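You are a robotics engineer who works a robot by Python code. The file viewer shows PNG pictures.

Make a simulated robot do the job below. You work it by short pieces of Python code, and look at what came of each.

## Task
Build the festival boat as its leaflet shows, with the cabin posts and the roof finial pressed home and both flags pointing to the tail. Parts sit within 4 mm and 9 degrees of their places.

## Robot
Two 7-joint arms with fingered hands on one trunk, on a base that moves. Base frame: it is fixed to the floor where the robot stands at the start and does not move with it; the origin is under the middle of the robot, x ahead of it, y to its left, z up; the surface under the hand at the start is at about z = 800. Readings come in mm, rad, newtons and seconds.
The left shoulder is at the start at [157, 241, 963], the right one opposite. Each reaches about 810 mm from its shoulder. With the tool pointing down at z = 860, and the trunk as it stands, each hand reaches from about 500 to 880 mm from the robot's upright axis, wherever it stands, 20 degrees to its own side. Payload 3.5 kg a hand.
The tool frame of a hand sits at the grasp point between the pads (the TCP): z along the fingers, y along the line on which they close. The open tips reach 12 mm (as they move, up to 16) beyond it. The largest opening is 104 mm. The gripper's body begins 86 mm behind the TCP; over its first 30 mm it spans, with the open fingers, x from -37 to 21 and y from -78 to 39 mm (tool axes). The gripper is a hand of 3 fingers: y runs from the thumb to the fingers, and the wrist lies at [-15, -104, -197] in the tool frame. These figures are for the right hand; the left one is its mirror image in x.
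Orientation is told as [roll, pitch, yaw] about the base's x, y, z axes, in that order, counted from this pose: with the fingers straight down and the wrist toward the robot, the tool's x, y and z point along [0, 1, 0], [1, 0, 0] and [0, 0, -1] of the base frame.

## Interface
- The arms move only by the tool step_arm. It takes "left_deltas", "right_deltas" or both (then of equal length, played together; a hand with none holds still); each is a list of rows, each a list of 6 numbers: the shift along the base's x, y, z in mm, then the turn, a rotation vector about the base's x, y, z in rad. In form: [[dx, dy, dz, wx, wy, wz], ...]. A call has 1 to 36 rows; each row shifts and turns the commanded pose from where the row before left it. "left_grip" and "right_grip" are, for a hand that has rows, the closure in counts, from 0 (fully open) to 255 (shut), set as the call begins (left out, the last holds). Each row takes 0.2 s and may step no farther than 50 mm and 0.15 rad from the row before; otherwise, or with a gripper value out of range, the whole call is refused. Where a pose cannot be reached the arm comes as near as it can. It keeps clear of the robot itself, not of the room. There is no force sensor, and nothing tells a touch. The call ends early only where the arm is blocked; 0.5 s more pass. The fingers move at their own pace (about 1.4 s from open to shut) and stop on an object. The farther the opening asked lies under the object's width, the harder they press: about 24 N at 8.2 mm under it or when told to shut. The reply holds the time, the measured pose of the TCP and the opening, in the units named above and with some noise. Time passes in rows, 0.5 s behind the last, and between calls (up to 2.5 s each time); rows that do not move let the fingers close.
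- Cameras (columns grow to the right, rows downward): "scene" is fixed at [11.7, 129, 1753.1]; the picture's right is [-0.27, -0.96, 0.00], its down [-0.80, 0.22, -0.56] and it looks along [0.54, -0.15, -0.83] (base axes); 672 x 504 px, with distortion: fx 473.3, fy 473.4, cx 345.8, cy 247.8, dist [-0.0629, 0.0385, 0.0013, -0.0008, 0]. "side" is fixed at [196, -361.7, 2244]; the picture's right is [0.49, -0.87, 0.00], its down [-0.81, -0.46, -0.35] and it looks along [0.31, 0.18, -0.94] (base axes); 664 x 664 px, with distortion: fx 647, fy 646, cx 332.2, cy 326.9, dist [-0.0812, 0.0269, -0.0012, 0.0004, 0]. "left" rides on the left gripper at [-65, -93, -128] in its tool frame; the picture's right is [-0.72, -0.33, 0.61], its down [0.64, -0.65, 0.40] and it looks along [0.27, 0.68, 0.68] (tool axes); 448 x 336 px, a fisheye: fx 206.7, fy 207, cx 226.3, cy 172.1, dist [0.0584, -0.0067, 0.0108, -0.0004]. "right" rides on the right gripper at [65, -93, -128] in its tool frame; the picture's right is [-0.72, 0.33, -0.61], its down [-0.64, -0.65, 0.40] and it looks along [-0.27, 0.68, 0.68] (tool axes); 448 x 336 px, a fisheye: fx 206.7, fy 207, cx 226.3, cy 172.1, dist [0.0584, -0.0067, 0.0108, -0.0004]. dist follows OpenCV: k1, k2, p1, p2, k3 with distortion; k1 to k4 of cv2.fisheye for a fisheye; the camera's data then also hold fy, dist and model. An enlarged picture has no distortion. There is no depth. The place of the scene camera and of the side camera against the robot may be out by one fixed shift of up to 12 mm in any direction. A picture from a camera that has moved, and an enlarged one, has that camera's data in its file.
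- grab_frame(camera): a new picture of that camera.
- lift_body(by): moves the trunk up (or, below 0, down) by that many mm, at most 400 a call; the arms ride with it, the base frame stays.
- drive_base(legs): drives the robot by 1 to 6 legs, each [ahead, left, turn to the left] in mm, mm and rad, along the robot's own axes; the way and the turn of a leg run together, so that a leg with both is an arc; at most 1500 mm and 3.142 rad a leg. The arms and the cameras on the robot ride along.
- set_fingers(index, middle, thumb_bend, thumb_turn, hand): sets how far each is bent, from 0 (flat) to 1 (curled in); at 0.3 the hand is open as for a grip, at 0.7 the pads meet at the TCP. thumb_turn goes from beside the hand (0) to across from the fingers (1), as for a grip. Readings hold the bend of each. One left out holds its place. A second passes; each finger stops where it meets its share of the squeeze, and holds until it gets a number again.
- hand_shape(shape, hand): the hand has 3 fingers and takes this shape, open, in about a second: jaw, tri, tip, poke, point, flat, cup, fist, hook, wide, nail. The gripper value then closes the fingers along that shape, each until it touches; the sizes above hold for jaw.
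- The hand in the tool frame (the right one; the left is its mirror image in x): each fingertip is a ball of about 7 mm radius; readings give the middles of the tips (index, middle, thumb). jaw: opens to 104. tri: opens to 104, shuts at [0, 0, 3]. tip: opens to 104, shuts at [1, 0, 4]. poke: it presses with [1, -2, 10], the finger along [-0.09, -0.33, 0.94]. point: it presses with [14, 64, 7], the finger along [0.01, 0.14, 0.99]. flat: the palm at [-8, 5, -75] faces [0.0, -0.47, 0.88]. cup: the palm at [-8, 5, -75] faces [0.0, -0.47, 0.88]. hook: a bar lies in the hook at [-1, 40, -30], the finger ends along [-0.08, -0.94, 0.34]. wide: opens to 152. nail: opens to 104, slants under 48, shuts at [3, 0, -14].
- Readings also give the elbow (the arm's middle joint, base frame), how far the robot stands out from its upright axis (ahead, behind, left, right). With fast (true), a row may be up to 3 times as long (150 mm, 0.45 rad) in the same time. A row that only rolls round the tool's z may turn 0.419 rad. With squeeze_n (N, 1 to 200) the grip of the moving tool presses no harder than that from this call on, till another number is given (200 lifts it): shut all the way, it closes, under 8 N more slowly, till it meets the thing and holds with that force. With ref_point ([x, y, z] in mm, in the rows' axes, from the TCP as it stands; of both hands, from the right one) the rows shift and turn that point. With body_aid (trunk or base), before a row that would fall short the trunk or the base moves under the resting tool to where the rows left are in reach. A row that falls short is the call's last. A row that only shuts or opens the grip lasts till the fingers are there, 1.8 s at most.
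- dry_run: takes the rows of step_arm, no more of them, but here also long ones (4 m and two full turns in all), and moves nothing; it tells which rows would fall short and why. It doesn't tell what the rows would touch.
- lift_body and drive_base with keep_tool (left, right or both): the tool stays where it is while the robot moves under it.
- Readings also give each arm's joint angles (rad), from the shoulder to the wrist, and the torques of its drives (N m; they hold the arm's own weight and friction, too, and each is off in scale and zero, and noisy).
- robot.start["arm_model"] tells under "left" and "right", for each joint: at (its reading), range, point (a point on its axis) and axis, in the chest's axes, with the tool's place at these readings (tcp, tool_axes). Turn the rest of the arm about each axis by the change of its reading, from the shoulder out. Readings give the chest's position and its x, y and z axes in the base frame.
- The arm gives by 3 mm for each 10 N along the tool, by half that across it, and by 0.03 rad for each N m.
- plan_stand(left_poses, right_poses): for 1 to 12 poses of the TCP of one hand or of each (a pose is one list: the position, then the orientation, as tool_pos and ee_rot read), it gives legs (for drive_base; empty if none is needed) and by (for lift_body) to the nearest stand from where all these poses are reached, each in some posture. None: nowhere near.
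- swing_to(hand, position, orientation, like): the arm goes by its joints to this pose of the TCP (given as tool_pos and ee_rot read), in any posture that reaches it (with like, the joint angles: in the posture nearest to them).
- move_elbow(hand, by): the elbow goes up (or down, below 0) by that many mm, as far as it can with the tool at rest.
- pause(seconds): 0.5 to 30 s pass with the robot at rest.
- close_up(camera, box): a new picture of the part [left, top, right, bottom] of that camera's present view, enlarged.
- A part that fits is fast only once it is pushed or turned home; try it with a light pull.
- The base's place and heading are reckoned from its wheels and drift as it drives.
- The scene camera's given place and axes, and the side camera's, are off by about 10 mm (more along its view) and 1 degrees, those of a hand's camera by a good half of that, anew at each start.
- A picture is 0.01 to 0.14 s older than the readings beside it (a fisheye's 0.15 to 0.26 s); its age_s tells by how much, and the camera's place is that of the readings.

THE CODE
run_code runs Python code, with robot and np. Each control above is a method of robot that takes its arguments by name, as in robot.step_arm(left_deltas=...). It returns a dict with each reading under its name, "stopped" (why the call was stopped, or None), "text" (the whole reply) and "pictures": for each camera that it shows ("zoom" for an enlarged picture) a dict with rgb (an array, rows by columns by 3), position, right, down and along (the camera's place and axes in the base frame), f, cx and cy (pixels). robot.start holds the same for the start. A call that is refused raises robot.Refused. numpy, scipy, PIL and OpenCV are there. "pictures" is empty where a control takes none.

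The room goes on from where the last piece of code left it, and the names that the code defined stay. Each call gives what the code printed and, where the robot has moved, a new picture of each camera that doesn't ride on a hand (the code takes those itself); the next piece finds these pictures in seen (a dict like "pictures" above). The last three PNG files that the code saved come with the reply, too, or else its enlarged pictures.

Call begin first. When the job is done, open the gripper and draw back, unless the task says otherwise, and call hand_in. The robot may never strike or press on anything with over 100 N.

Request:
begin()

```text
The code runs in /workdir/runs/start0.
time_s: 0.0
left_tool_pos: [407.4, 236.9, 1121.7]
left_ee_rot: [0.0, 0.0, -0.001]
left_gripper_width: 103.5
left_shape: jaw
left_bend: [0.3, 0.3, 0.3, 0.97]
left_fingertips: [[-6.6, 58.2, 3.9], [11.7, 58.9, 3.2], [0.0, -59.1, 2.8]]
left_joint angles: [2.909, 0.906, -1.264, 1.892, 1.946, -2.011, 1.098]
left_joint torques: [7.23, -2.81, 2.91, -1.36, -0.45, 0.24, -0.02]
left_elbow: [272.8, 460.8, 1135.2]
right_tool_pos: [537.9, -92.4, 1064.0]
right_ee_rot: [0.0, 0.0, 0.0]
right_gripper_width: 103.6
right_shape: jaw
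right_bend: [0.3, 0.3, 0.3, 0.97]
right_fingertips: [[5.2, 57.9, 3.1], [-10.9, 58.4, 3.5], [0.0, -59.2, 2.1]]
right_joint angles: [2.419, 0.398, -1.068, 1.688, 1.429, -2.011, 1.211]
right_joint torques: [7.34, -0.43, 5.5, -1.35, -0.51, 0.42, 0.2]
right_elbow: [409.3, -334.6, 1101.4]
trunk travel left (down, up): [-65.0, 689.0]
robot x, y, heading: [3.6, 2.6, -0.0]
stands out: [614.0, 240.0, 532.0, 406.0]
chest position: [138.8, 0.2, 970.8]
chest axes: [[0.9226, 0.0, -0.3857], [0.0, 1.0, 0.0], [0.3857, 0.0, 0.9226]]
at 0 s; pictures: scene, side
```

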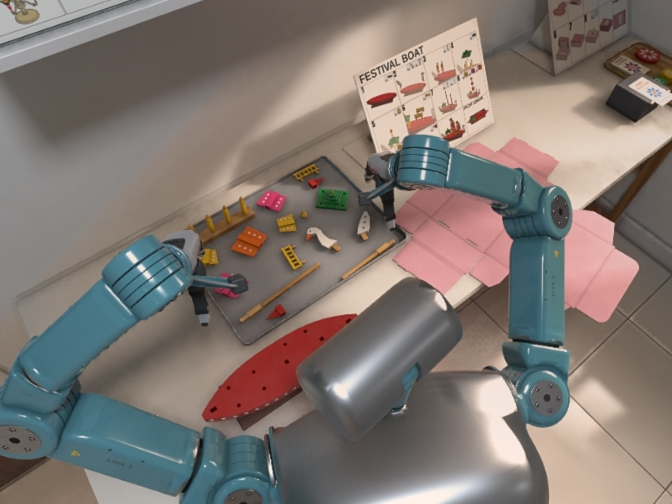

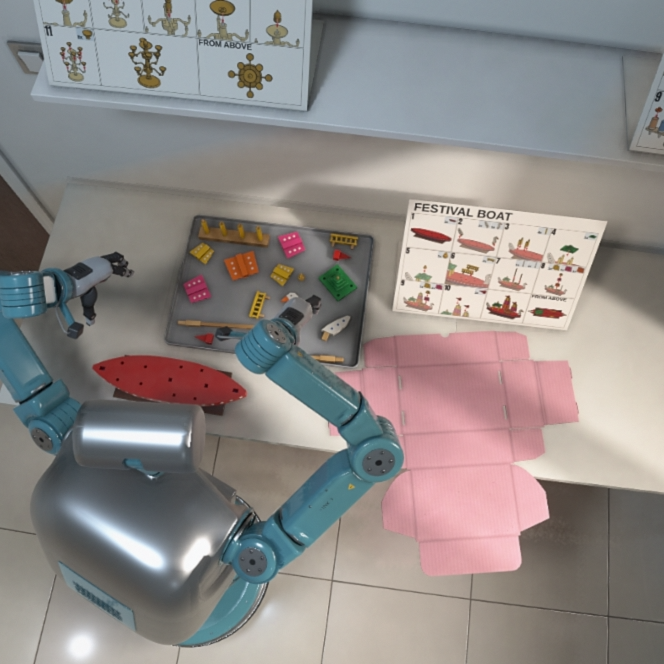

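```python
import time, numpy as np
from PIL import Image
print(robot.start.keys())
print(robot.start['arm_model'])
r=robot.close_up(camera='side', box=[390,190,615,340])
print(r['text'])
z=r['pictures']['zoom']; print(z.keys(), z['rgb'].shape)
Image.fromarray(z['rgb']).save('leaf.png')
r=robot.close_up(camera='side', box=[160,200,385,375])
Image.fromarray(r['pictures']['zoom']['rgb']).save('tray.png')
```

```text
dict_keys(['stopped', 'text', 'time_s', 'left_tool_pos', 'left_ee_rot', 'left_gripper_width', 'left_shape', 'left_bend', 'left_fingertips', 'left_joint angles', 'left_joint torques', 'left_elbow', 'right_tool_pos', 'right_ee_rot', 'right_gripper_width', 'right_shape', 'right_bend', 'right_fingertips', 'right_joint angles', 'right_joint torques', 'right_elbow', 'trunk travel left (down, up)', 'robot x, y, heading', 'stands out', 'chest position', 'chest axes', 'pictures', 'arm_model'])
{'left': {'at': [2.90929, 0.90635, -1.26449, 1.89124, 1.94534, -2.0101, 1.09834], 'range': [[-1.15192, 2.96706], [-0.40143, 2.56563], [-2.56563, 2.56563], [0.03491, 2.51327], [-2.86234, 2.86234], [-2.00713, 2.00713], [-3.00197, 3.00197]], 'point': [[20.0, 173.5, 0.0], [20.0, 240.5, 0.0], [32.9, 311.8, 54.3], [59.4, 461.1, 204.0], [48.0, 405.4, 278.3], [17.8, 252.8, 386.3], [65.3, 252.8, 358.5]], 'axis': [[0.0, -1.0, 0.0], [-0.9731, 0.0, 0.2303], [-0.142, -0.7873, -0.6], [0.9825, -0.186, 0.0115], [0.1592, 0.806, -0.5702], [-0.4495, -0.455, -0.7687], [-0.8633, 0.0, 0.5048]], 'slides': [False, False, False, False, False, False, False], 'tcp': [190.2, 237.7, 244.6], 'tool_axes': [[0.0, 1.0, 0.0], [0.9226, 0.0, 0.3857], [0.3857, 0.0, -0.9226]]}, 'right': {'at': [2.4199, 0.39881, -1.06832, 1.68704, 1.42908, -2.00992, 1.21056], 'range': [[-1.15192, 2.96706], [-0.40143, 2.56563], [-2.56563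, 2.56563], [0.03491, 2.51327], [-2.86234, 2.86234], [-2.00713, 2.00713], [-3.00197, 3.00197]], 'point': [[20.0, -173.5, 0.0], [20.0, -240.5, 0.0], [75.1, -275.6, 62.6], [199.7, -334.4, 225.1], [198.3, -267.3, 290.4], [159.2, -106.9, 383.0], [206.7, -106.9, 355.3]], 'axis': [[0.0, -1.0, 0.0], [0.7506, 0.0, -0.6607], [0.6089, -0.3883, 0.6918], [-0.7814, -0.4438, 0.4387], [-0.2063, 0.8472, 0.4895], [0.4727, -0.3517, 0.808], [0.8632, 0.0, -0.5049]], 'slides': [False, False, False, False, False, False, False], 'tcp': [331.6, -91.9, 241.3], 'tool_axes': [[-0.0005, 1.0, -0.0007], [0.9227, 0.0007, 0.3855], [0.3855, -0.0005, -0.9227]]}}
2.89 times; it has an f, cx and cy of its own
dict_keys(['position', 'right', 'down', 'along', 'f', 'cx', 'cy', 'age_s', 'rgb']) (664, 664, 3)
at 0 s; pictures: leaf.png, tray.png
```

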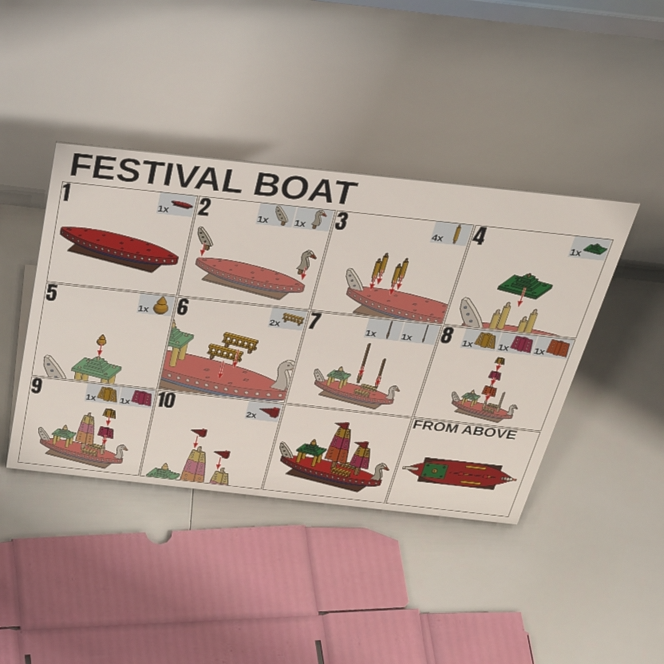

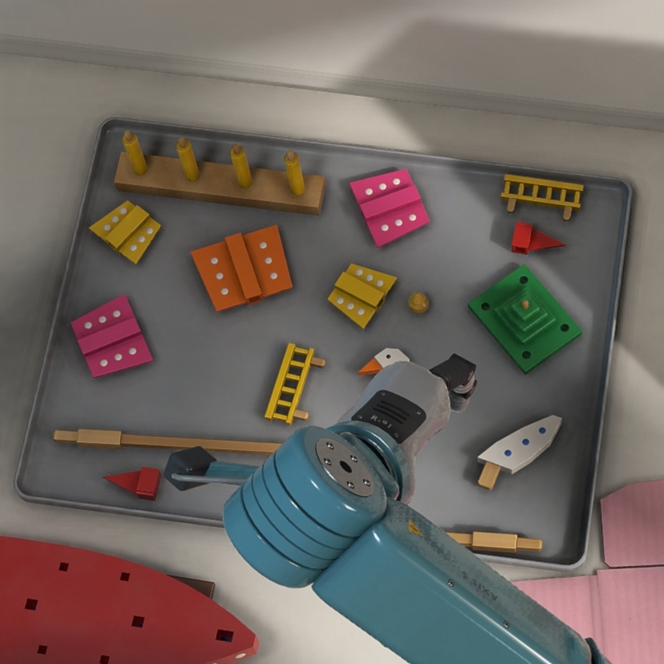

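```python
def zoom(cam, box, name=None):
    r=robot.close_up(camera=cam, box=box)
    z=r['pictures']['zoom']
    if name: Image.fromarray(z['rgb']).save(name)
    return z
zoom('side',[400,205,510,315],'l1.png')
zoom('side',[495,210,605,320],'l2.png')
zoom('side',[475,255,575,335],'l3.png')
```

```text
at 0 s; pictures: l1.png, l2.png, l3.png
```

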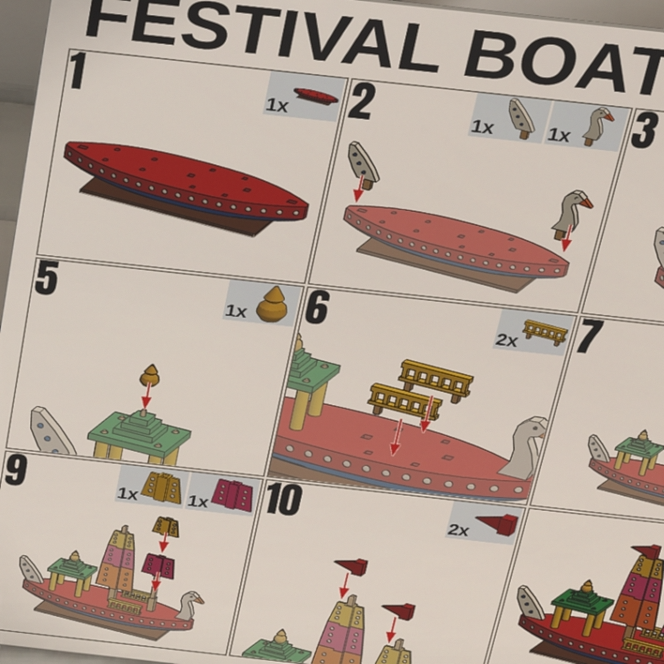

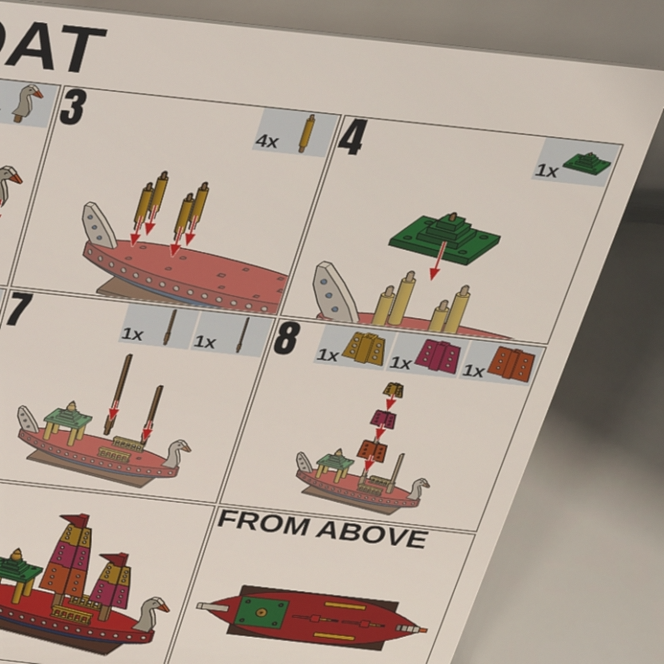

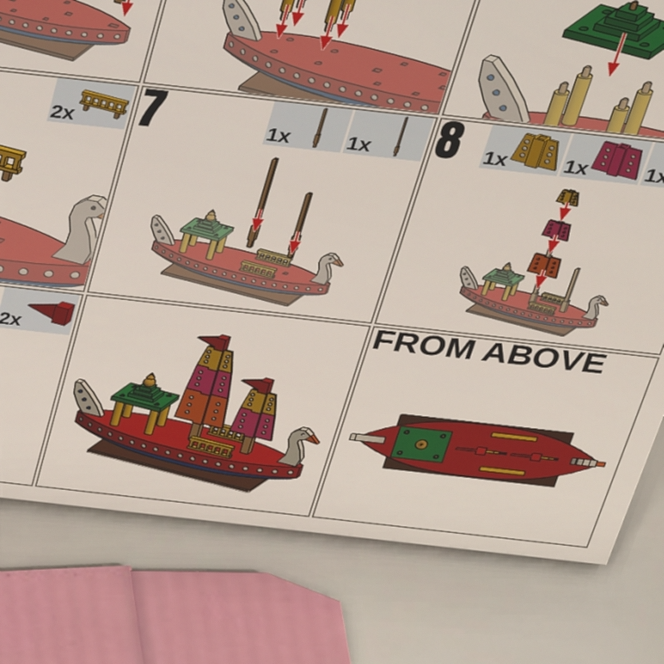

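```python
zoom('side',[85,300,255,470],'l1.png')
zoom('side',[480,280,535,335],'l2.png')
zoom('side',[522,285,577,340],'l3.png')
```

```text
at 0 s; pictures: l1.png, l2.png, l3.png
```

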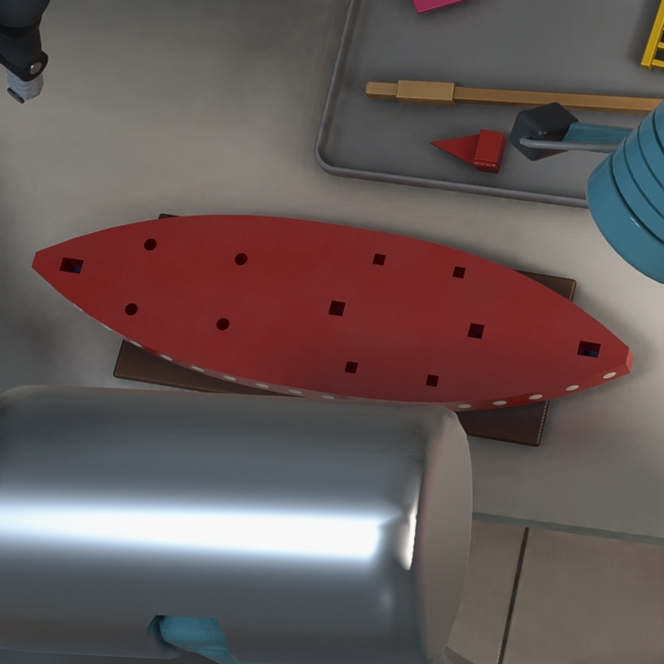

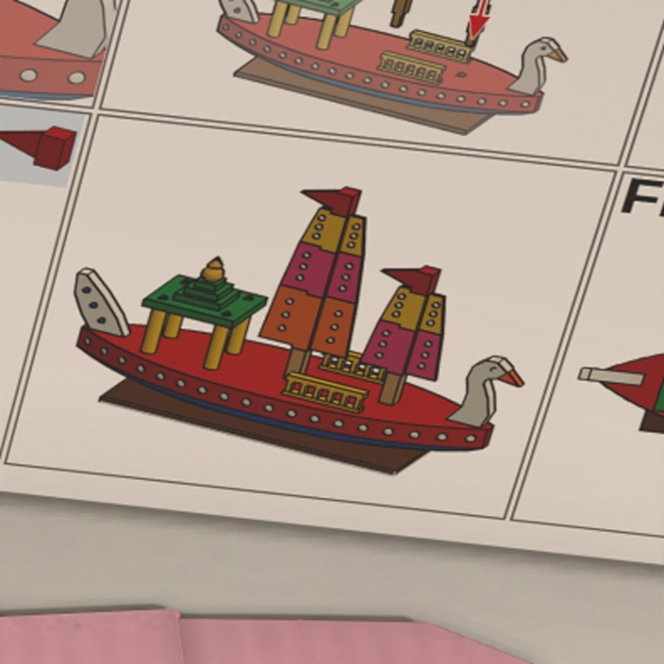

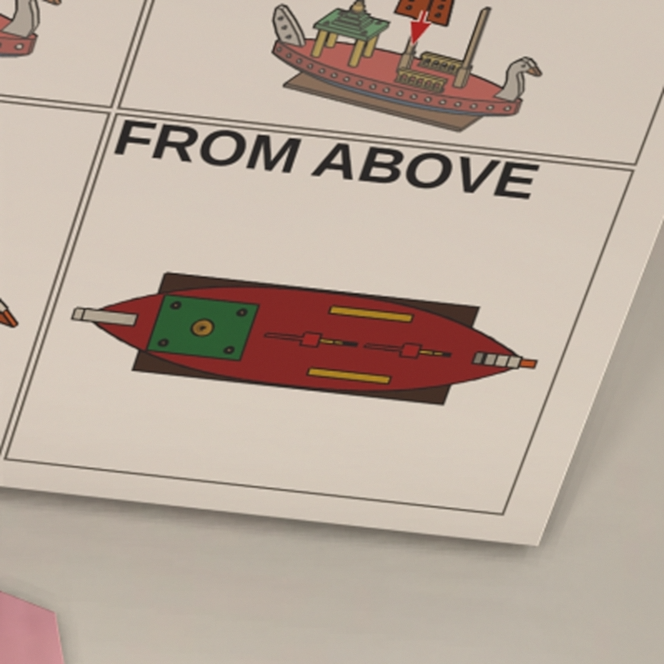

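```python
zoom('scene',[180,140,420,380],'l1.png')
for c in ['left','right']:
    r=robot.grab_frame(camera=c)
    p=r['pictures'][c]; print({k:v for k,v in p.items() if k!='rgb'})
    Image.fromarray(p['rgb']).resize((896,672),Image.LANCZOS).save(c+'.png')
for c in ['scene','side']:
    p=robot.start['pictures'][c]; print({k:v for k,v in p.items() if k!='rgb'})
```

```text
{'position': array([ 315.3,  172.9, 1251.2]), 'right': array([-0.326 , -0.7187, -0.6142]), 'down': array([-0.6524,  0.6412, -0.404 ]), 'along': array([ 0.6841,  0.269 , -0.678 ]), 'f': 206.7, 'cx': 226.3, 'cy': 172.1, 'fy': 207.0, 'dist': array([ 0.0584, -0.0067,  0.0108, -0.0004]), 'model': 'fisheye', 'age_s': 0.195}
{'position': array([ 446.6,  -28.4, 1193.5]), 'right': array([ 0.3263, -0.7188,  0.6139]), 'down': array([-0.6525, -0.6412, -0.4039]), 'along': array([ 0.684 , -0.2687, -0.6782]), 'f': 206.7, 'cx': 226.3, 'cy': 172.1, 'fy': 207.0, 'dist': array([ 0.0584, -0.0067,  0.0108, -0.0004]), 'model': 'fisheye', 'age_s': 0.216}
{'position': array([  11.7,  129. , 1753.1]), 'right': array([-0.2663, -0.9639,  0.    ]), 'down': array([-0.8017,  0.2215, -0.5552]), 'along': array([ 0.5352, -0.1479, -0.8317]), 'f': 473.3, 'cx': 345.8, 'cy': 247.8, 'fy': 473.4, 'dist': array([-0.0629,  0.0385,  0.0013, -0.0008,  0.    ]), 'model': 'radial', 'age_s': 0.098}
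{'position': array([ 196. , -361.7, 2244. ]), 'right': array([ 0.4948, -0.869 ,  0.    ]), 'down': array([-0.8127, -0.4628, -0.354 ]), 'along': array([ 0.3076,  0.1751, -0.9353]), 'f': 647.0, 'cx': 332.2, 'cy': 326.9, 'fy': 646.0, 'dist': array([-0.0812,  0.0269, -0.0012,  0.0004,  0.    ]), 'model': 'radial', 'age_s': 0.099}
at 0 s; pictures: l1.png, left.png, right.png
```

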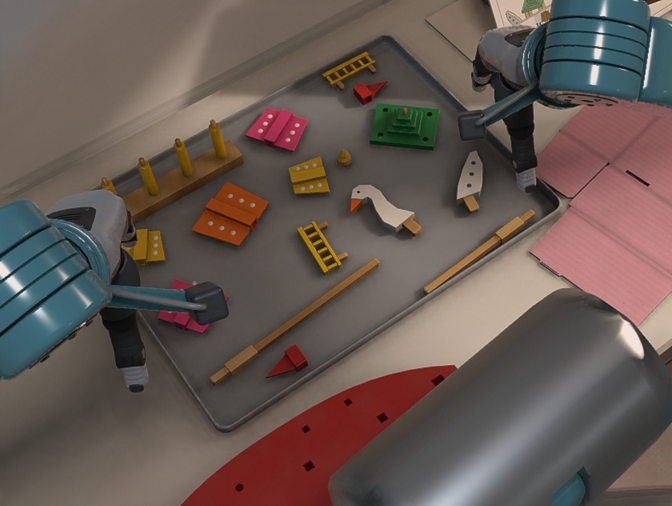

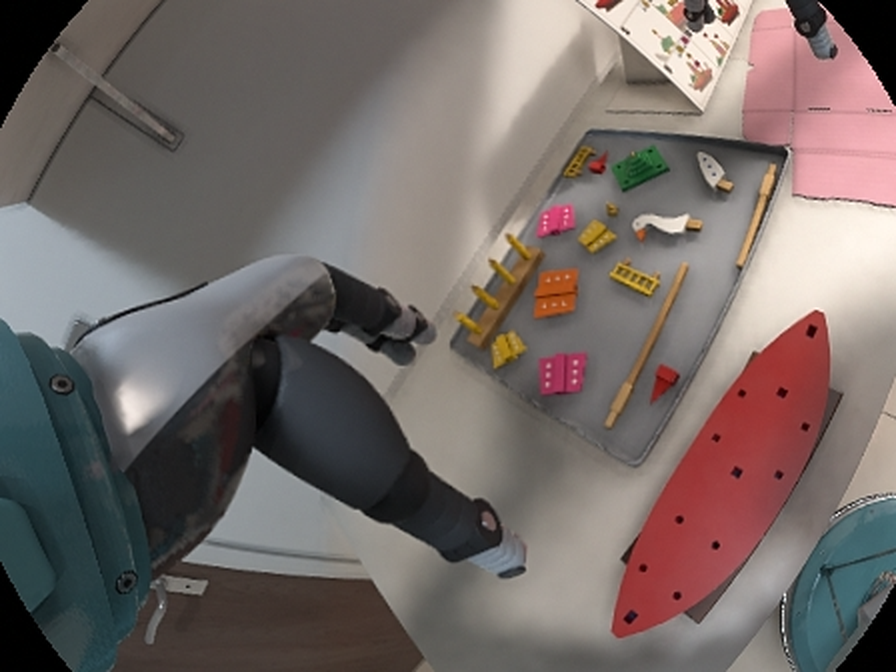

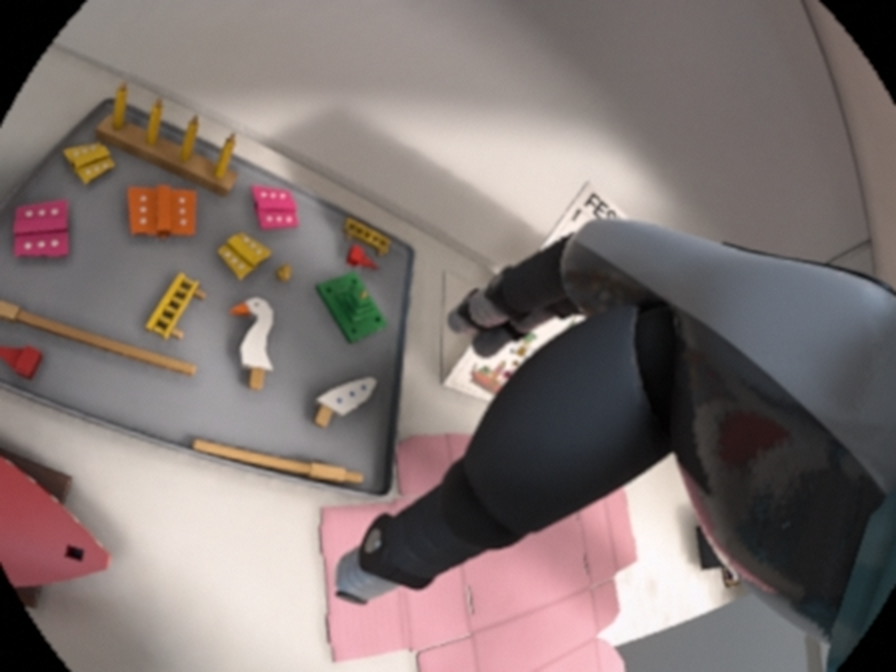

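```python
lib = r'''
import numpy as np, cv2, pickle, time
from PIL import Image, ImageDraw
from scipy.spatial.transform import Rotation as Rot
from scipy.optimize import least_squares
np.set_printoptions(precision=2, suppress=True, linewidth=160)
R0=np.array([[0,1,0],[1,0,0],[0,0,-1.]]).T
def rpy2R(r): return Rot.from_euler('xyz',r).as_matrix()@R0
def R2rpy(R): return Rot.from_matrix(R@R0.T).as_euler('xyz')
def rv(v): return Rot.from_rotvec(np.asarray(v,float)).as_matrix()
def logR(R): return Rot.from_matrix(R).as_rotvec()
def unit(v):
    v=np.asarray(v,float); return v/np.linalg.norm(v)
def orth(M):
    U,S,Vt=np.linalg.svd(M); return U@Vt
def camR(c): return orth(np.array([c['right'],c['down'],c['along']]).T)
def proj_cam(c,X):
    X=np.atleast_2d(X); x=X[:,0]/X[:,2]; y=X[:,1]/X[:,2]
    m=c.get('model'); fy=c.get('fy',c['f'])
    if m=='fisheye':
        rr=np.hypot(X[:,0],X[:,1])+1e-12; th=np.arctan2(rr,X[:,2]); k=c['dist']
        td=th*(1+k[0]*th**2+k[1]*th**4+k[2]*th**6+k[3]*th**8); x=X[:,0]/rr*td; y=X[:,1]/rr*td
    elif m=='radial':
        k1,k2,p1,p2,k3=c['dist']; r2=x*x+y*y; s=1+k1*r2+k2*r2**2+k3*r2**3
        x,y=x*s+2*p1*x*y+p2*(r2+2*x*x), y*s+p1*(r2+2*y*y)+2*p2*x*y
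    return np.c_[c['f']*x+c['cx'],fy*y+c['cy']]
def proj(c,P):
    P=np.asarray(P,float); X=(np.atleast_2d(P)-c['position'])@camR(c)
    u=proj_cam(c,X); return u[0] if P.ndim==1 else u
def ray_cam(c,uv):
    m=c.get('model'); fy=c.get('fy',c['f'])
    x=(uv[0]-c['cx'])/c['f']; y=(uv[1]-c['cy'])/fy
    if m=='fisheye':
        td=np.hypot(x,y)+1e-12; th=td; k=c['dist']
        for _ in range(30): th=td/(1+k[0]*th**2+k[1]*th**4+k[2]*th**6+k[3]*th**8)
        return np.array([x/td*np.sin(th),y/td*np.sin(th),np.cos(th)])
    if m=='radial':
        x,y=cv2.undistortPoints(np.array([[[x,y]]]),np.eye(3),np.asarray(c['dist']))[0,0]
    return unit([x,y,1])
def ray(c,uv): return camR(c)@ray_cam(c,uv)
def onz(c,uv,z):
    d=ray(c,uv); return c['position']+d*(z-c['position'][2])/d[2]
def onplane(c,uv,p,n):
    d=ray(c,uv); return c['position']+d*np.dot(np.asarray(p)-c['position'],n)/np.dot(d,n)
def tri(obs):
    A=np.zeros((3,3)); b=np.zeros(3)
    for c,uv in obs:
        d=ray(c,uv); M=np.eye(3)-np.outer(d,d); A+=M; b+=M@c['position']
    P=np.linalg.solve(A,b)
    return P,[np.linalg.norm(np.cross(P-c['position'],ray(c,uv))) for c,uv in obs]
'''
open('lib0.py','w').write(lib); exec(lib)
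S=robot.start['pictures']
for n,a,b in [('tailhole',(103,368),(213,411)),]:
    print(n,tri([(S['side'],a),(S['scene'],b)]))
for n,a in dict(tailhole=(103,368),headhole=(236,390),mast=(171,379)).items(): print(n,onz(S['side'],a,850))
for n,a in dict(t1=(195,216),t2=(375,236),t3=(360,367),t4=(165,343),e1=(0,402),e2=(215,432),e3=(664,492),b1=(68,179),b2=(400,212),leaf1=(392,312),leaf2=(567,331)).items(): print(n,onz(S['side'],a,800))
print(tri([(S['side'],(165,343)),(S['scene'],(246,344))]))
print(tri([(S['side'],(375,236)),(S['scene'],(320,156))]))
```

```text
tailhole (array([310.66, 311.27, 830.77]), [np.float64(0.5295579977658021), np.float64(0.5295579977657129)])
tailhole [309.48 302.52 850.  ]
headhole [417.57  11.06 850.  ]
mast [366.02 152.17 850.  ]
t1 [761.45 365.69 800.  ]
t2 [937.92 -63.61 800.  ]
t3 [ 615.96 -197.24  800.  ]
t4 [438.49 233.79 800.  ]
e1 [123.44 489.61 800.  ]
e2 [318.85  12.94 800.  ]
e3 [ 693.76 -928.18  800.  ]
b1 [688.79 728.16 800.  ]
b2 [1031.38  -86.28  800.  ]
leaf1 [ 775.6  -197.47  800.  ]
leaf2 [ 940.9  -587.28  800.  ]
(array([437.03, 229.31, 812.5 ]), [np.float64(0.8558622968149869), np.float64(0.8558622968149207)])
(array([947.2 , -57.9 , 789.04]), [np.float64(4.483316507310535), np.float64(4.483316507310593)])
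at 0 s; pictures: none, as the robot has not moved
```

```python
lib1 = r'''
AM=robot.start['arm_model']
def fk_chest(h,q,full=False):
    m=AM[h]; R=np.eye(3); t=np.zeros(3); pts=[]; axs=[]
    for i in range(7):
        a=unit(m['axis'][i]); p=np.array(m['point'][i])
        pts.append(R@p+t); axs.append(R@a)
        th=q[i]-m['at'][i]; K=np.array([[0,-a[2],a[1]],[a[2],0,-a[0]],[-a[1],a[0],0]])
        Ri=np.eye(3)+np.sin(th)*K+(1-np.cos(th))*K@K
        t=R@(p-Ri@p)+t; R=R@Ri
    P=R@np.array(m['tcp'])+t; Rt=R@orth(np.array(m['tool_axes']).T)
    return (P,Rt,np.array(pts),np.array(axs)) if full else (P,Rt)
def chest_of(r): return np.array(r['chest position']), orth(np.array(r['chest axes']).T)
def fk(h,q,ch):
    P,R,pts,ax=fk_chest(h,q,True); return ch[1]@P+ch[0], ch[1]@R, pts@ch[1].T+ch[0]
ST={'r':robot.start}
def upd(r):
    if 'left_tool_pos' in r: ST['r']=r
    if r.get('stopped'): print('STOPPED:',r['stopped'])
    return r
def pose(h,r=None):
    r=r or ST['r']; return np.array(r[h+'_tool_pos'],float), rpy2R(r[h+'_ee_rot'])
def status():
    r=ST['r']
    for h in ['left','right']:
        print(h,np.array(r[h+'_tool_pos']),np.round(r[h+'_ee_rot'],3).tolist(),'w',r[h+'_gripper_width'],'q',np.array(r[h+'_joint angles']),'elb',np.array(r[h+'_elbow']))
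    print('base',r['robot x, y, heading'],'chest',r['chest position'],r['chest axes'][0],'trunk',r['trunk travel left (down, up)'],'t',r['time_s'])
'''
open('lib1.py','w').write(lib1); exec(lib1)
for h in ['left','right']:
    print(fk(h,robot.start[h+'_joint angles'],chest_of(robot.start)))
    print(fk_chest(h,np.zeros(7),True))
# shelf edge
def plane_of(c,a,b):
    n=np.cross(ray(c,a),ray(c,b)); return c['position'],unit(n)
p,n=plane_of(S['scene'],(0,72),(245,0))
print([onplane(S['side'],uv,p,n) for uv in [(30,98),(300,131),(664,175)]])
print('leaf top',tri([(S['side'],(409,199)),(S['scene'],(353,62))]),tri([(S['side'],(607,221)),(S['scene'],(477,17))]))
r=upd(robot.drive_base(legs=[[-80,0,0],[0,0,0.365]])); print(r['text'])
```

```text
(array([ 408.36,  237.88, 1122.89]), array([[ 0.,  1., -0.],
       [ 1., -0.,  0.],
       [ 0., -0., -1.]]), array([[ 157.25,  173.7 ,  963.09],
       [ 157.25,  240.7 ,  963.09],
       [ 190.13,  311.98, 1008.22],
       [ 272.37,  461.23, 1136.14],
       [ 290.45,  405.46, 1209.05],
       [ 304.11,  252.76, 1320.22],
       [ 337.18,  252.8 , 1276.23]]))
(array([ -15.14,  225.41, -800.47]), array([[-0. ,  0.8, -0.6],
       [ 1. ,  0. , -0. ],
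       [-0. , -0.6, -0.8]]), array([[  20.  ,  173.5 ,    0.  ],
       [  20.  ,  240.5 ,    0.  ],
       [  19.94,  240.53,  -90.55],
       [  48.71,  240.55, -301.67],
       [  20.08,  240.54, -390.74],
       [  20.14,  240.54, -580.12],
       [  20.13,  240.52, -635.16]]), array([[ 0., -1.,  0.],
       [ 1.,  0., -0.],
       [ 0., -0.,  1.],
       [ 0., -1., -0.],
       [ 0.,  0.,  1.],
       [ 0., -1.,  0.],
       [-0.,  0.,  1.]]))
(array([ 537.57,  -91.51, 1065.1 ]), array([[-0.,  1., -0.],
       [ 1.,  0., -0.],
       [-0., -0., -1.]]), array([[ 157.25, -173.3 ,  963.09],
       [ 157.25, -240.3 ,  963.09],
       [ 232.29, -275.33,  999.53],
       [ 410.06, -333.97, 1101.27],
       [ 433.87, -266.8 , 1162.01],
       [ 433.3 , -106.34, 1262.42],
       [ 466.41, -106.37, 1218.52]]))
(array([ -15.48, -225.34, -800.33]), array([[ 0. ,  0.8, -0.6],
       [ 1. ,  0. ,  0. ],
       [ 0. , -0.6, -0.8]]), array([[  20.  , -173.5 ,    0.  ],
       [  20.  , -240.5 ,    0.  ],
       [  19.99, -240.46,  -90.48],
       [  48.67, -240.47, -301.59],
       [  19.87, -240.42, -390.69],
       [  19.87, -240.32, -579.98],
       [  19.88, -240.38, -634.97]]), array([[ 0., -1.,  0.],
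       [-1.,  0.,  0.],
       [-0.,  0., -1.],
       [ 0., -1., -0.],
       [-0.,  0., -1.],
       [-0., -1., -0.],
       [-0.,  0., -1.]]))
[array([ 570.82,  417.38, 1416.73]), array([ 755.67,   17.8 , 1371.88]), array([1050.58, -551.9 , 1291.24])]
leaf top (array([ 896.69, -139.92, 1108.17]), [np.float64(8.870197021122765), np.float64(8.870197021122703)]) (array([1077.56, -527.85, 1064.34]), [np.float64(1.6532850442572553), np.float64(1.6532850442575828)])
time_s: 2.0
left_tool_pos: [216.3, 370.2, 1122.3]
left_ee_rot: [0.0, 0.001, 0.374]
left_gripper_width: 103.5
left_shape: jaw
left_bend: [0.3, 0.3, 0.3, 0.97]
left_fingertips: [[-6.6, 58.2, 3.9], [11.7, 58.9, 3.2], [0.0, -59.1, 2.8]]
left_joint angles: [2.909, 0.908, -1.264, 1.892, 1.946, -2.009, 1.098]
left_joint torques: [7.28, -2.94, 2.59, -1.27, -0.45, 0.24, -0.03]
left_elbow: [8.7, 527.6, 1134.0]
right_tool_pos: [455.7, 110.7, 1065.9]
right_ee_rot: [-0.003, 0.0, 0.374]
right_gripper_width: 103.6
right_shape: jaw
right_bend: [0.3, 0.3, 0.3, 0.97]
right_fingertips: [[5.2, 57.9, 3.1], [-10.9, 58.4, 3.5], [0.0, -59.2, 2.1]]
right_joint angles: [2.421, 0.398, -1.07, 1.686, 1.429, -2.011, 1.21]
right_joint torques: [7.16, -0.17, 5.7, -1.33, -0.56, 0.42, 0.21]
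right_elbow: [422.3, -160.6, 1101.9]
trunk travel left (down, up): [-65.0, 689.0]
robot x, y, heading: [-76.2, 2.1, 0.371]
stands out: [614.0, 240.0, 533.0, 405.0]
chest position: [50.3, 50.7, 969.5]
chest axes: [[0.8595, 0.3356, -0.3856], [-0.364, 0.9314, -0.0007], [0.3589, 0.1409, 0.9227]]
at 2 s; pictures: scene, side
```

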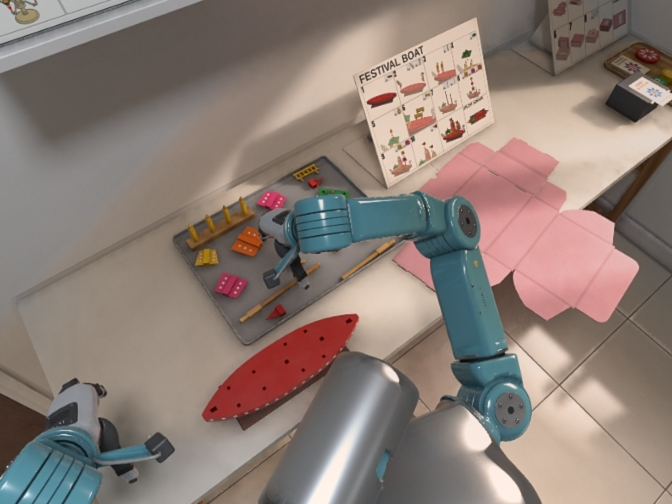

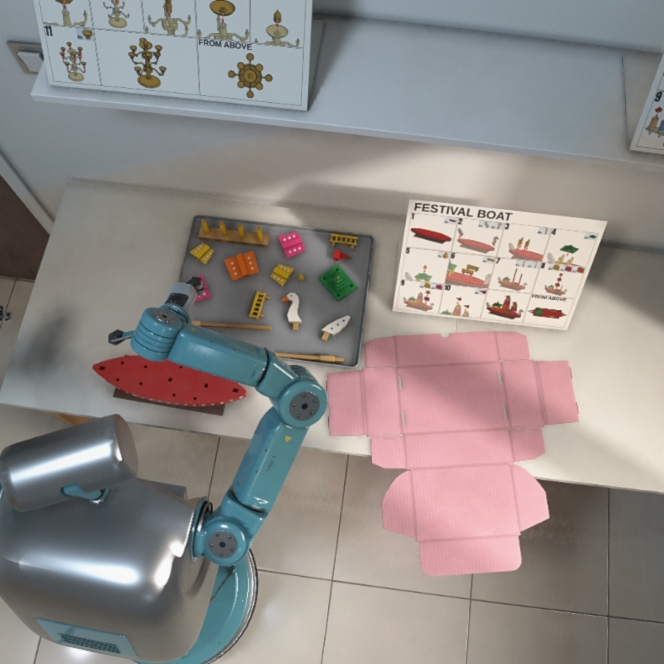

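```python
zs=[zoom('side',[270,215,380,325],'l1.png'),
zoom('side',[185,210,295,320],'l2.png'),
zoom('side',[245,275,355,385],'l3.png')]
```

```text
at 2 s; pictures: l1.png, l2.png, l3.png
```

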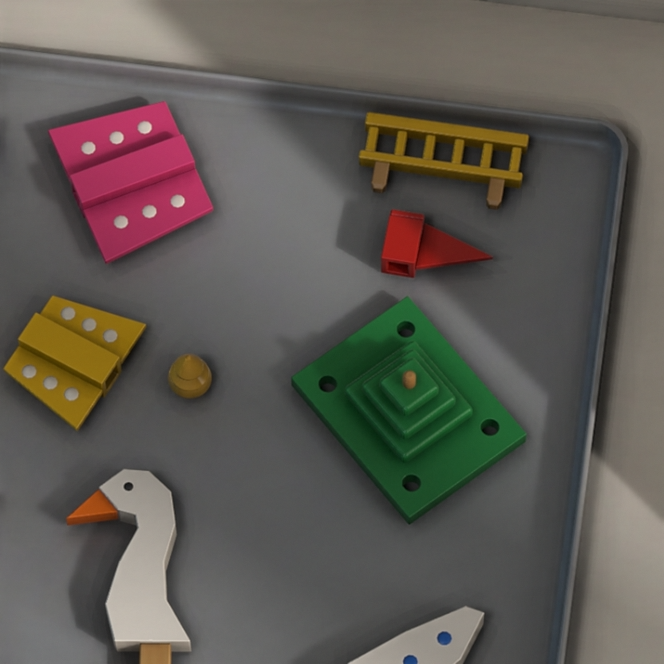

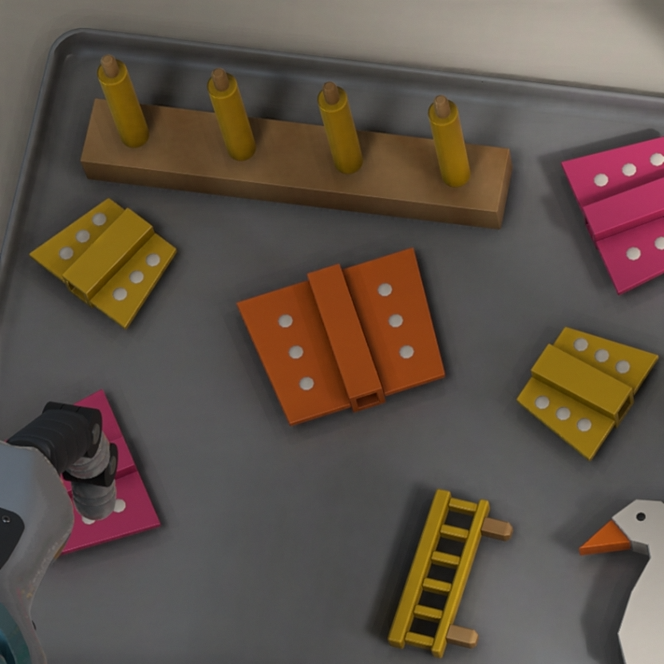

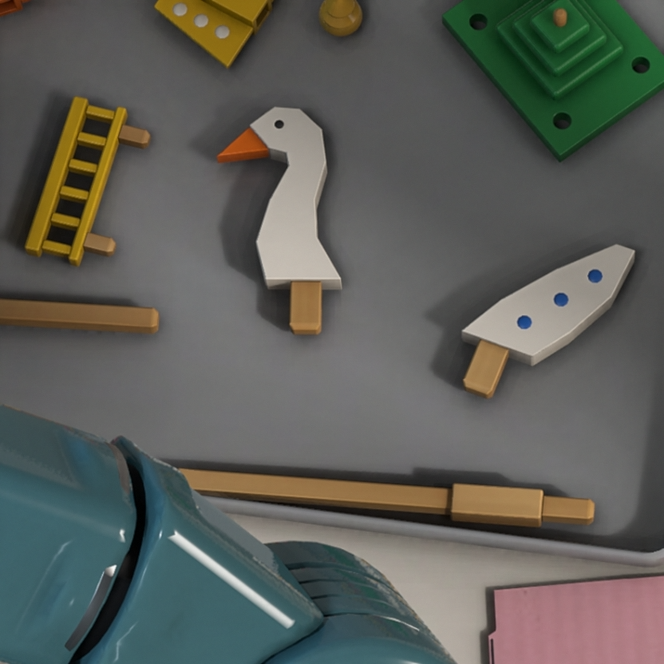

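```python
r=upd(robot.lift_body(by=200)); status()
```

```text
left [ 218.6  371.  1322.1] [-0.003, -0.003, 0.374] w 103.5 q [ 2.43  0.81 -1.15  1.73  1.68 -2.01  0.96] elb [ -14.8  498.8 1318. ]
right [ 457.3  111.3 1265.4] [-0.005, -0.002, 0.372] w 103.6 q [ 2.04  0.26 -0.94  1.39  1.1  -2.01  0.92] elb [ 362.9 -150.1 1272.5]
base [-76.1, 2.1, 0.373] chest [-23.5, 21.0, 1169.8] [0.9194, 0.3596, -0.1591] trunk [-265.0, 489.0] t 5.0
at 5 s; pictures: scene, side
```

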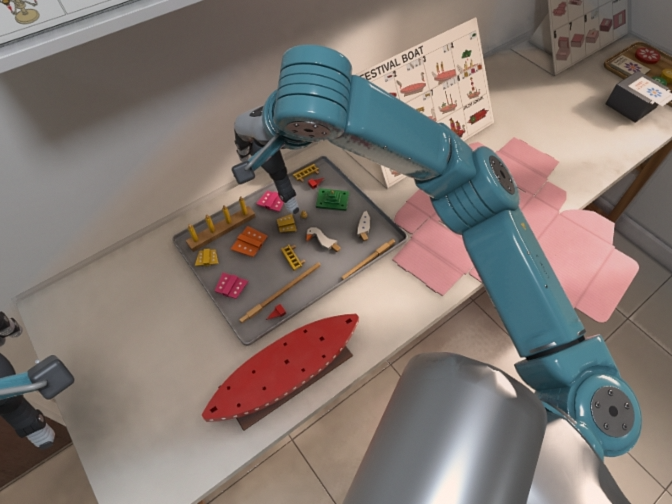

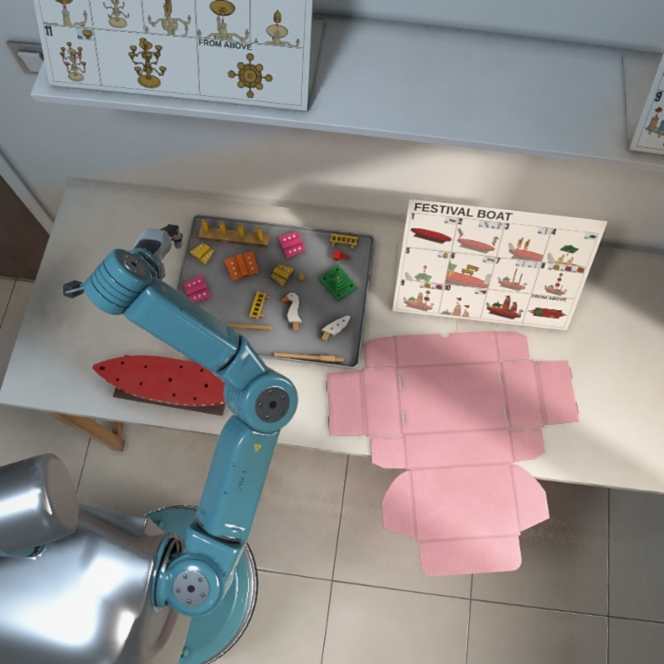

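```python
lib2 = r'''
HW=0.365; RW=rv([0,0,HW])   # W -> base
def toW(P): return np.asarray(P,float)@RW
def toB(P): return np.asarray(P,float)@RW.T
def wpose(h,r=None):
    P,R=pose(h,r); return RW.T@P, RW.T@R
def wchest(r=None):
    P,R=chest_of(r or ST['r']); return RW.T@P, RW.T@R
def wbase():
    b=ST['r']['robot x, y, heading']; p=toW([b[0],b[1],0]); return np.array([p[0],p[1],b[2]-HW])
def camW(c):
    c=dict(c)
    for k in ['position','right','down','along']: c[k]=toW(c[k])
    return c
def Rz(d): return rv([0,0,np.radians(d)])
def Ry(d): return rv([0,np.radians(d),0])
def Rx(d): return rv([np.radians(d),0,0])
def Rdown(yaw=0): return Rz(yaw)@R0
def Rzy(z,y):
    z=unit(z); y=unit(np.asarray(y,float)-np.dot(y,z)*z); return np.array([np.cross(y,z),y,z]).T
def Rzx(z,x):
    z=unit(z); x=unit(np.asarray(x,float)-np.dot(x,z)*z); return np.array([x,np.cross(z,x),z]).T
def chest_model(bx,by,hd,z):
    off=np.interp(z,[905,970,1170,1320],[158,135.2,55.9,0]); pit=np.interp(z,[905,970,1170,1320],[.47,.396,.16,0])
    R=rv([0,0,hd]); return np.array([bx,by,z])+R@np.array([off,0,0]), R@rv([0,pit,0])
def ik(h,P,R,ch,q0,it=60,wn=0.15):
    rg=np.array(AM[h]['range']); q=np.clip(np.array(q0,float),rg[:,0],rg[:,1]); mid=rg.mean(1); half=(rg[:,1]-rg[:,0])/2
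    Pc=ch[1].T@(P-ch[0]); Rc=ch[1].T@R
    for k in range(it):
        p,r,pts,ax=fk_chest(h,q,True)
        e=np.r_[(Pc-p)/300,logR(Rc@r.T)]
        J=np.r_[np.cross(ax,p-pts).T/300,ax.T]
        Ji=J.T@np.linalg.inv(J@J.T+1e-3*np.eye(6))
        s=(q-mid)/half; g=-wn*s**7*(k<it-8)
        dq=Ji@e+(np.eye(7)-Ji@J)@g
        m=np.abs(dq).max(); dq*=min(1,0.4/max(m,1e-9))
        q=np.clip(q+dq,rg[:,0],rg[:,1])
    p,r=fk_chest(h,q)
    err=np.linalg.norm(Pc-p)+300*np.linalg.norm(logR(Rc@r.T))
    return q,err,np.minimum(q-rg[:,0],rg[:,1]-q)
def ik_all(h,P,R,ch,n=8,seed=0):
    rs=np.random.RandomState(seed); rg=np.array(AM[h]['range']); out=[]
    seeds=[ST['r'][h+'_joint angles']]+[rg[:,0]+(rg[:,1]-rg[:,0])*(0.15+0.7*rs.rand(7)) for _ in range(n)]
    for s in seeds:
        q,e,m=ik(h,P,R,ch,s,40)
        if e<2:
            pts=fk(h,q,ch)[2]
            out.append((m.min(),q,pts[3],pts[5]))
    out.sort(key=lambda t:-t[0]); return out
def rows_to(P0,R0_,P1,R1,v=40,w=0.12,nmin=1):
    d=P1-P0; a=logR(R1@R0_.T)
    n=int(max(nmin,np.ceil(np.linalg.norm(d)/v),np.ceil(np.linalg.norm(a)/w)))
    return [list(np.r_[toB(d)/n,toB(a)/n]) for _ in range(n)]
CMD={}
def sync(h=None):
    for k in ([h] if h else ['left','right']): CMD[k]=wpose(k)
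def play(h,rows,grip=None,**kw):
    r=None
    for i in range(0,len(rows),36):
        a={h+'_deltas':[[float(x) for x in row] for row in rows[i:i+36]]}
        if grip is not None: a[h+'_grip']=int(grip)
        r=upd(robot.step_arm(**a,**kw))
        P,R=CMD[h]
        for row in rows[i:i+36]:
            P=P+toW(row[:3]); R=rv(toW(row[3:]))@R
        CMD[h]=(P,R)
        Pm,Rm=wpose(h); e=Pm-P; ea=np.linalg.norm(logR(Rm@R.T))
        if r.get('stopped') or np.linalg.norm(e)>8 or ea>0.06:
            print('!! off: ',e,round(ea,3)); print(r['text'][:600]); sync(h); raise RuntimeError('move fell short')
    return r
def move(h,P=None,R=None,v=40,w=0.12,grip=None,nmin=1,**kw):
    P0,Ra=CMD[h]
    P=P0 if P is None else np.asarray(P,float); R=Ra if R is None else R
    return play(h,rows_to(P0,Ra,P,R,v,w,nmin),grip,**kw)
def rel(h,d,**kw): return move(h,CMD[h][0]+np.asarray(d,float),None,**kw)
def path_rows(h,wps,v=40,w=0.12):
    P0,Ra=CMD[h]; rows=[]
    for P,R in wps:
        P=P0 if P is None else np.asarray(P,float); R=Ra if R is None else R
        rows+=rows_to(P0,Ra,P,R,v,w); P0,Ra=P,R
    return rows
def path(h,wps,v=40,w=0.12,grip=None,**kw): return play(h,path_rows(h,wps,v,w),grip,**kw)
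def dry(h,wps):
    rows=path_rows(h,wps,400,1.0)
    r=robot.dry_run(**{h+'_deltas':[[float(x) for x in row] for row in rows]}); return r['text']
def wstatus():
    r=ST['r']
    for h in ['left','right']:
        P,R=wpose(h); print(h,P,'x',R[:,0],'y',R[:,1],'z',R[:,2],'w',r[h+'_gripper_width'],'\n   q',np.array(r[h+'_joint angles']),'elb',toW(r[h+'_elbow']))
    print('base',wbase(),'chest',wchest()[0],'t',r['time_s'])
'''
open('lib2.py','w').write(lib2); exec(lib2)
sync(); wstatus()
sW=camW(S['side'])
for n,uv in dict(swan=(293,312),tail=(337,325),post1=(206,226),post4=(260,234),roof=(338,282),finial=(301,277),rail1=(259,304),rail2=(344,239),flag2=(340,255),flag1=(205,339),mastL=(225,325),mastS=(310,357),orange=(242,265),pink1=(197,289),pink2=(292,244),y1=(202,254),y2=(282,275)).items(): print(n,onz(sW,uv,808))
print(onz(sW,(103,368),845),onz(sW,(236,390),845))
t=time.time()
for name,P,R in [('B head',[395,-140,885],Rzx([1,0,-.2],[0,0,1])),('B mast',[395,0,1050],Rzx([1,0,0],[0,0,1])),('D head',[395,-140,885],Rzx([-1,0,-.2],[0,0,1])),('down0',[395,0,900],Rdown(0)),('down-90',[600,-150,810],Rdown(-90)),('down+90',[600,-150,810],Rdown(90))]:
    for bx in [-250,-150,-50,30]:
        s=''
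        for z in [970,1070,1170]:
            o=ik_all('right',np.array(P,float),R,chest_model(bx,0,0,z),n=3)
            s+=' | %s'%('%.2f e%s'%(o[0][0],np.round(o[0][2])) if o else '----')
        print(name,bx,s)
print(time.time()-t)
```

```text
left [ 336.63  268.53 1322.1 ] x [-0.01  1.   -0.  ] y [1.   0.01 0.  ] z [ 0. -0. -1.] w 103.5 
   q [ 2.43  0.81 -1.15  1.73  1.68 -2.01  0.96] elb [ 164.22  471.22 1318.  ]
right [ 466.9   -59.26 1265.4 ] x [-0.01  1.   -0.  ] y [1.   0.01 0.  ] z [ 0. -0. -1.] w 103.6 
   q [ 2.04  0.26 -0.94  1.39  1.1  -2.01  0.92] elb [ 285.42 -269.75 1272.5 ]
base [-70.34  29.13   0.01] chest [ -14.46   28.   1169.8 ] t 5.0
swan [ 614.64 -226.65  808.  ]
tail [ 597.67 -335.78  808.  ]
post1 [813.11  32.62 808.  ]
post4 [ 810.87 -107.63  808.  ]
roof [ 709.15 -321.4   808.  ]
finial [ 708.72 -229.95  808.  ]
rail1 [ 622.69 -142.03  808.  ]
rail2 [ 828.67 -318.61  808.  ]
flag2 [ 782.75 -315.33  808.  ]
flag1 [515.07 -32.66 808.  ]
mastL [557.07 -72.19 808.  ]
mastS [ 508.95 -285.49  808.  ]
orange [718.94 -80.34 808.  ]
pink1 [638.71  15.38 808.  ]
pink2 [ 795.02 -192.28  808.  ]
y1 [733.86  24.72 808.  ]
y2 [ 707.   -182.99  808.  ]
[398.31 174.2  845.  ] [ 395.23 -137.75  845.  ]
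B head -250  | 0.27 e[  65. -184.  712.] | 0.38 e[  12. -214.  801.] | 0.34 e[ -25. -204.  906.]
B head -150  | 0.19 e[  88. -159.  683.] | 0.36 e[  28. -208.  770.] | 0.36 e[ -16. -211.  871.]
B head -50  | ---- | 0.21 e[   3. -183.  773.] | 0.38 e[ -14. -213.  868.]
B head 30  | ---- | 0.11 e[ -12. -191.  810.] | 0.41 e[ -10. -221.  887.]
B mast -250  | ---- | 0.06 e[  91. -119.  904.] | 0.10 e[  47. -127.  993.]
B mast -150  | ---- | 0.00 e[ 133. -101.  855.] | 0.15 e[ 100. -140.  940.]
B mast -50  | ---- | ---- | 0.07 e[  95. -117.  899.]
B mast 30  | ---- | ---- | 0.07 e[ 105. -116.  890.]
D head -250  | ---- | ---- | ----
D head -150  | ---- | ---- | ----
D head -50  | 0.26 e[ 366. -389.  991.] | 0.10 e[ 349. -334. 1015.] | ----
D head 30  | 0.32 e[ 411. -438. 1000.] | 0.41 e[ 398. -404. 1034.] | 0.19 e[ 373. -334. 1059.]
down0 -250  | 0.41 e[ 197. -271. 1032.] | 0.51 e[ 167. -262. 1052.] | 0.48 e[ 119. -236. 1091.]
down0 -150  | 0.39 e[ 278. -294. 1080.] | 0.41 e[ 262. -293. 1087.] | 0.50 e[ 216. -285. 1091.]
down0 -50  | 0.34 e[ 356. -286. 1124.] | 0.34 e[ 353. -283. 1146.] | 0.36 e[ 320. -292. 1120.]
down0 30  | 0.19 e[ 419. -258. 1153.] | 0.14 e[ 419. -244. 1194.] | 0.25 e[ 408. -260. 1163.]
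down-90 -250  | ---- | ---- | ----
down-90 -150  | ---- | ---- | ----
down-90 -50  | 0.15 e[ 392. -243. 1055.] | 0.12 e[ 366. -216. 1042.] | ----
down-90 30  | 0.24 e[ 452. -274. 1100.] | 0.21 e[ 444. -269. 1100.] | 0.26 e[ 402. -234. 1103.]
down+90 -250  | ---- | ---- | ----
down+90 -150  | ---- | ---- | ----
down+90 -50  | 0.62 e[ 371. -383.  960.] | 0.80 e[ 351. -338. 1049.] | ----
down+90 30  | 0.60 e[ 413. -438.  949.] | 0.82 e[ 392. -416. 1057.] | 0.73 e[ 354. -352. 1034.]
13.928698778152466
at 5 s; pictures: none, as the robot has not moved
```

```python
lib3 = r'''
import os
os.makedirs('pics',exist_ok=True)
PIC={}
def _store(c,cam,name):
    c=camW(c); c['cam']=cam; c['base']=wbase()
    if cam in ('left','right'): c['tool']=wpose(cam)
    c['tools']={h:wpose(h) for h in ['left','right']}
    if name: PIC[name]=c
    return c
def grab(cam,name=None):
    r=robot.grab_frame(camera=cam); 
    return _store(r['pictures'][cam],cam,name)
def zbox(cam,box,name=None):
    r=robot.close_up(camera=cam,box=[float(b) for b in box]); return _store(r['pictures']['zoom'],cam,name)
def save(c,fn,scale=1):
    im=Image.fromarray(c['rgb'] if isinstance(c,dict) else c)
    if scale!=1: im=im.resize((int(im.width*scale),int(im.height*scale)),Image.BICUBIC)
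    im.save(fn)
'''
open('lib3.py','w').write(lib3); exec(lib3)
print(dry('right',[([440,-100,980],Rdown(0))])); print(dry('left',[([400,230,980],Rdown(0))]))
move('right',[440,-100,980],Rdown(0)); move('left',[400,230,980],Rdown(0)); wstatus()
save(grab('left'),'left.png',2); save(grab('right'),'right.png',2)
r=robot.grab_frame(camera='left'); print(r.keys(), r['text'])
```

```text
every row is in reach
right fingertips at the last pose, as now bent (base frame): [[498.0, 89.0, 977.0], [505.0, 73.0, 976.0], [391.0, 41.0, 978.0]]
every row is in reach
left fingertips at the last pose, as now bent (base frame): [[345.0, 372.0, 978.0], [340.0, 388.0, 977.0], [234.0, 336.0, 979.0]]
left [394.34 228.49 978.8 ] x [0. 1. 0.] y [ 1. -0. -0.] z [-0.  0. -1.] w 103.5 
   q [ 1.89  0.97 -1.72  2.3   1.   -1.36  1.4 ] elb [ 190.8   502.39 1189.5 ]
right [437.41 -98.63 978.7 ] x [ 0.  1. -0.] y [ 1. -0.  0.] z [-0. -0. -1.] w 103.7 
   q [ 1.61  0.69 -1.4   2.09  0.91 -1.57  1.35] elb [ 259.64 -380.33 1140.6 ]
base [-70.43  29.16   0.01] chest [ -15.14   27.62 1167.4 ] t 9.5
dict_keys(['stopped', 'text', 'taken', 'pictures']) taken
at 9 s; pictures: scene, side, left.png, right.png
```

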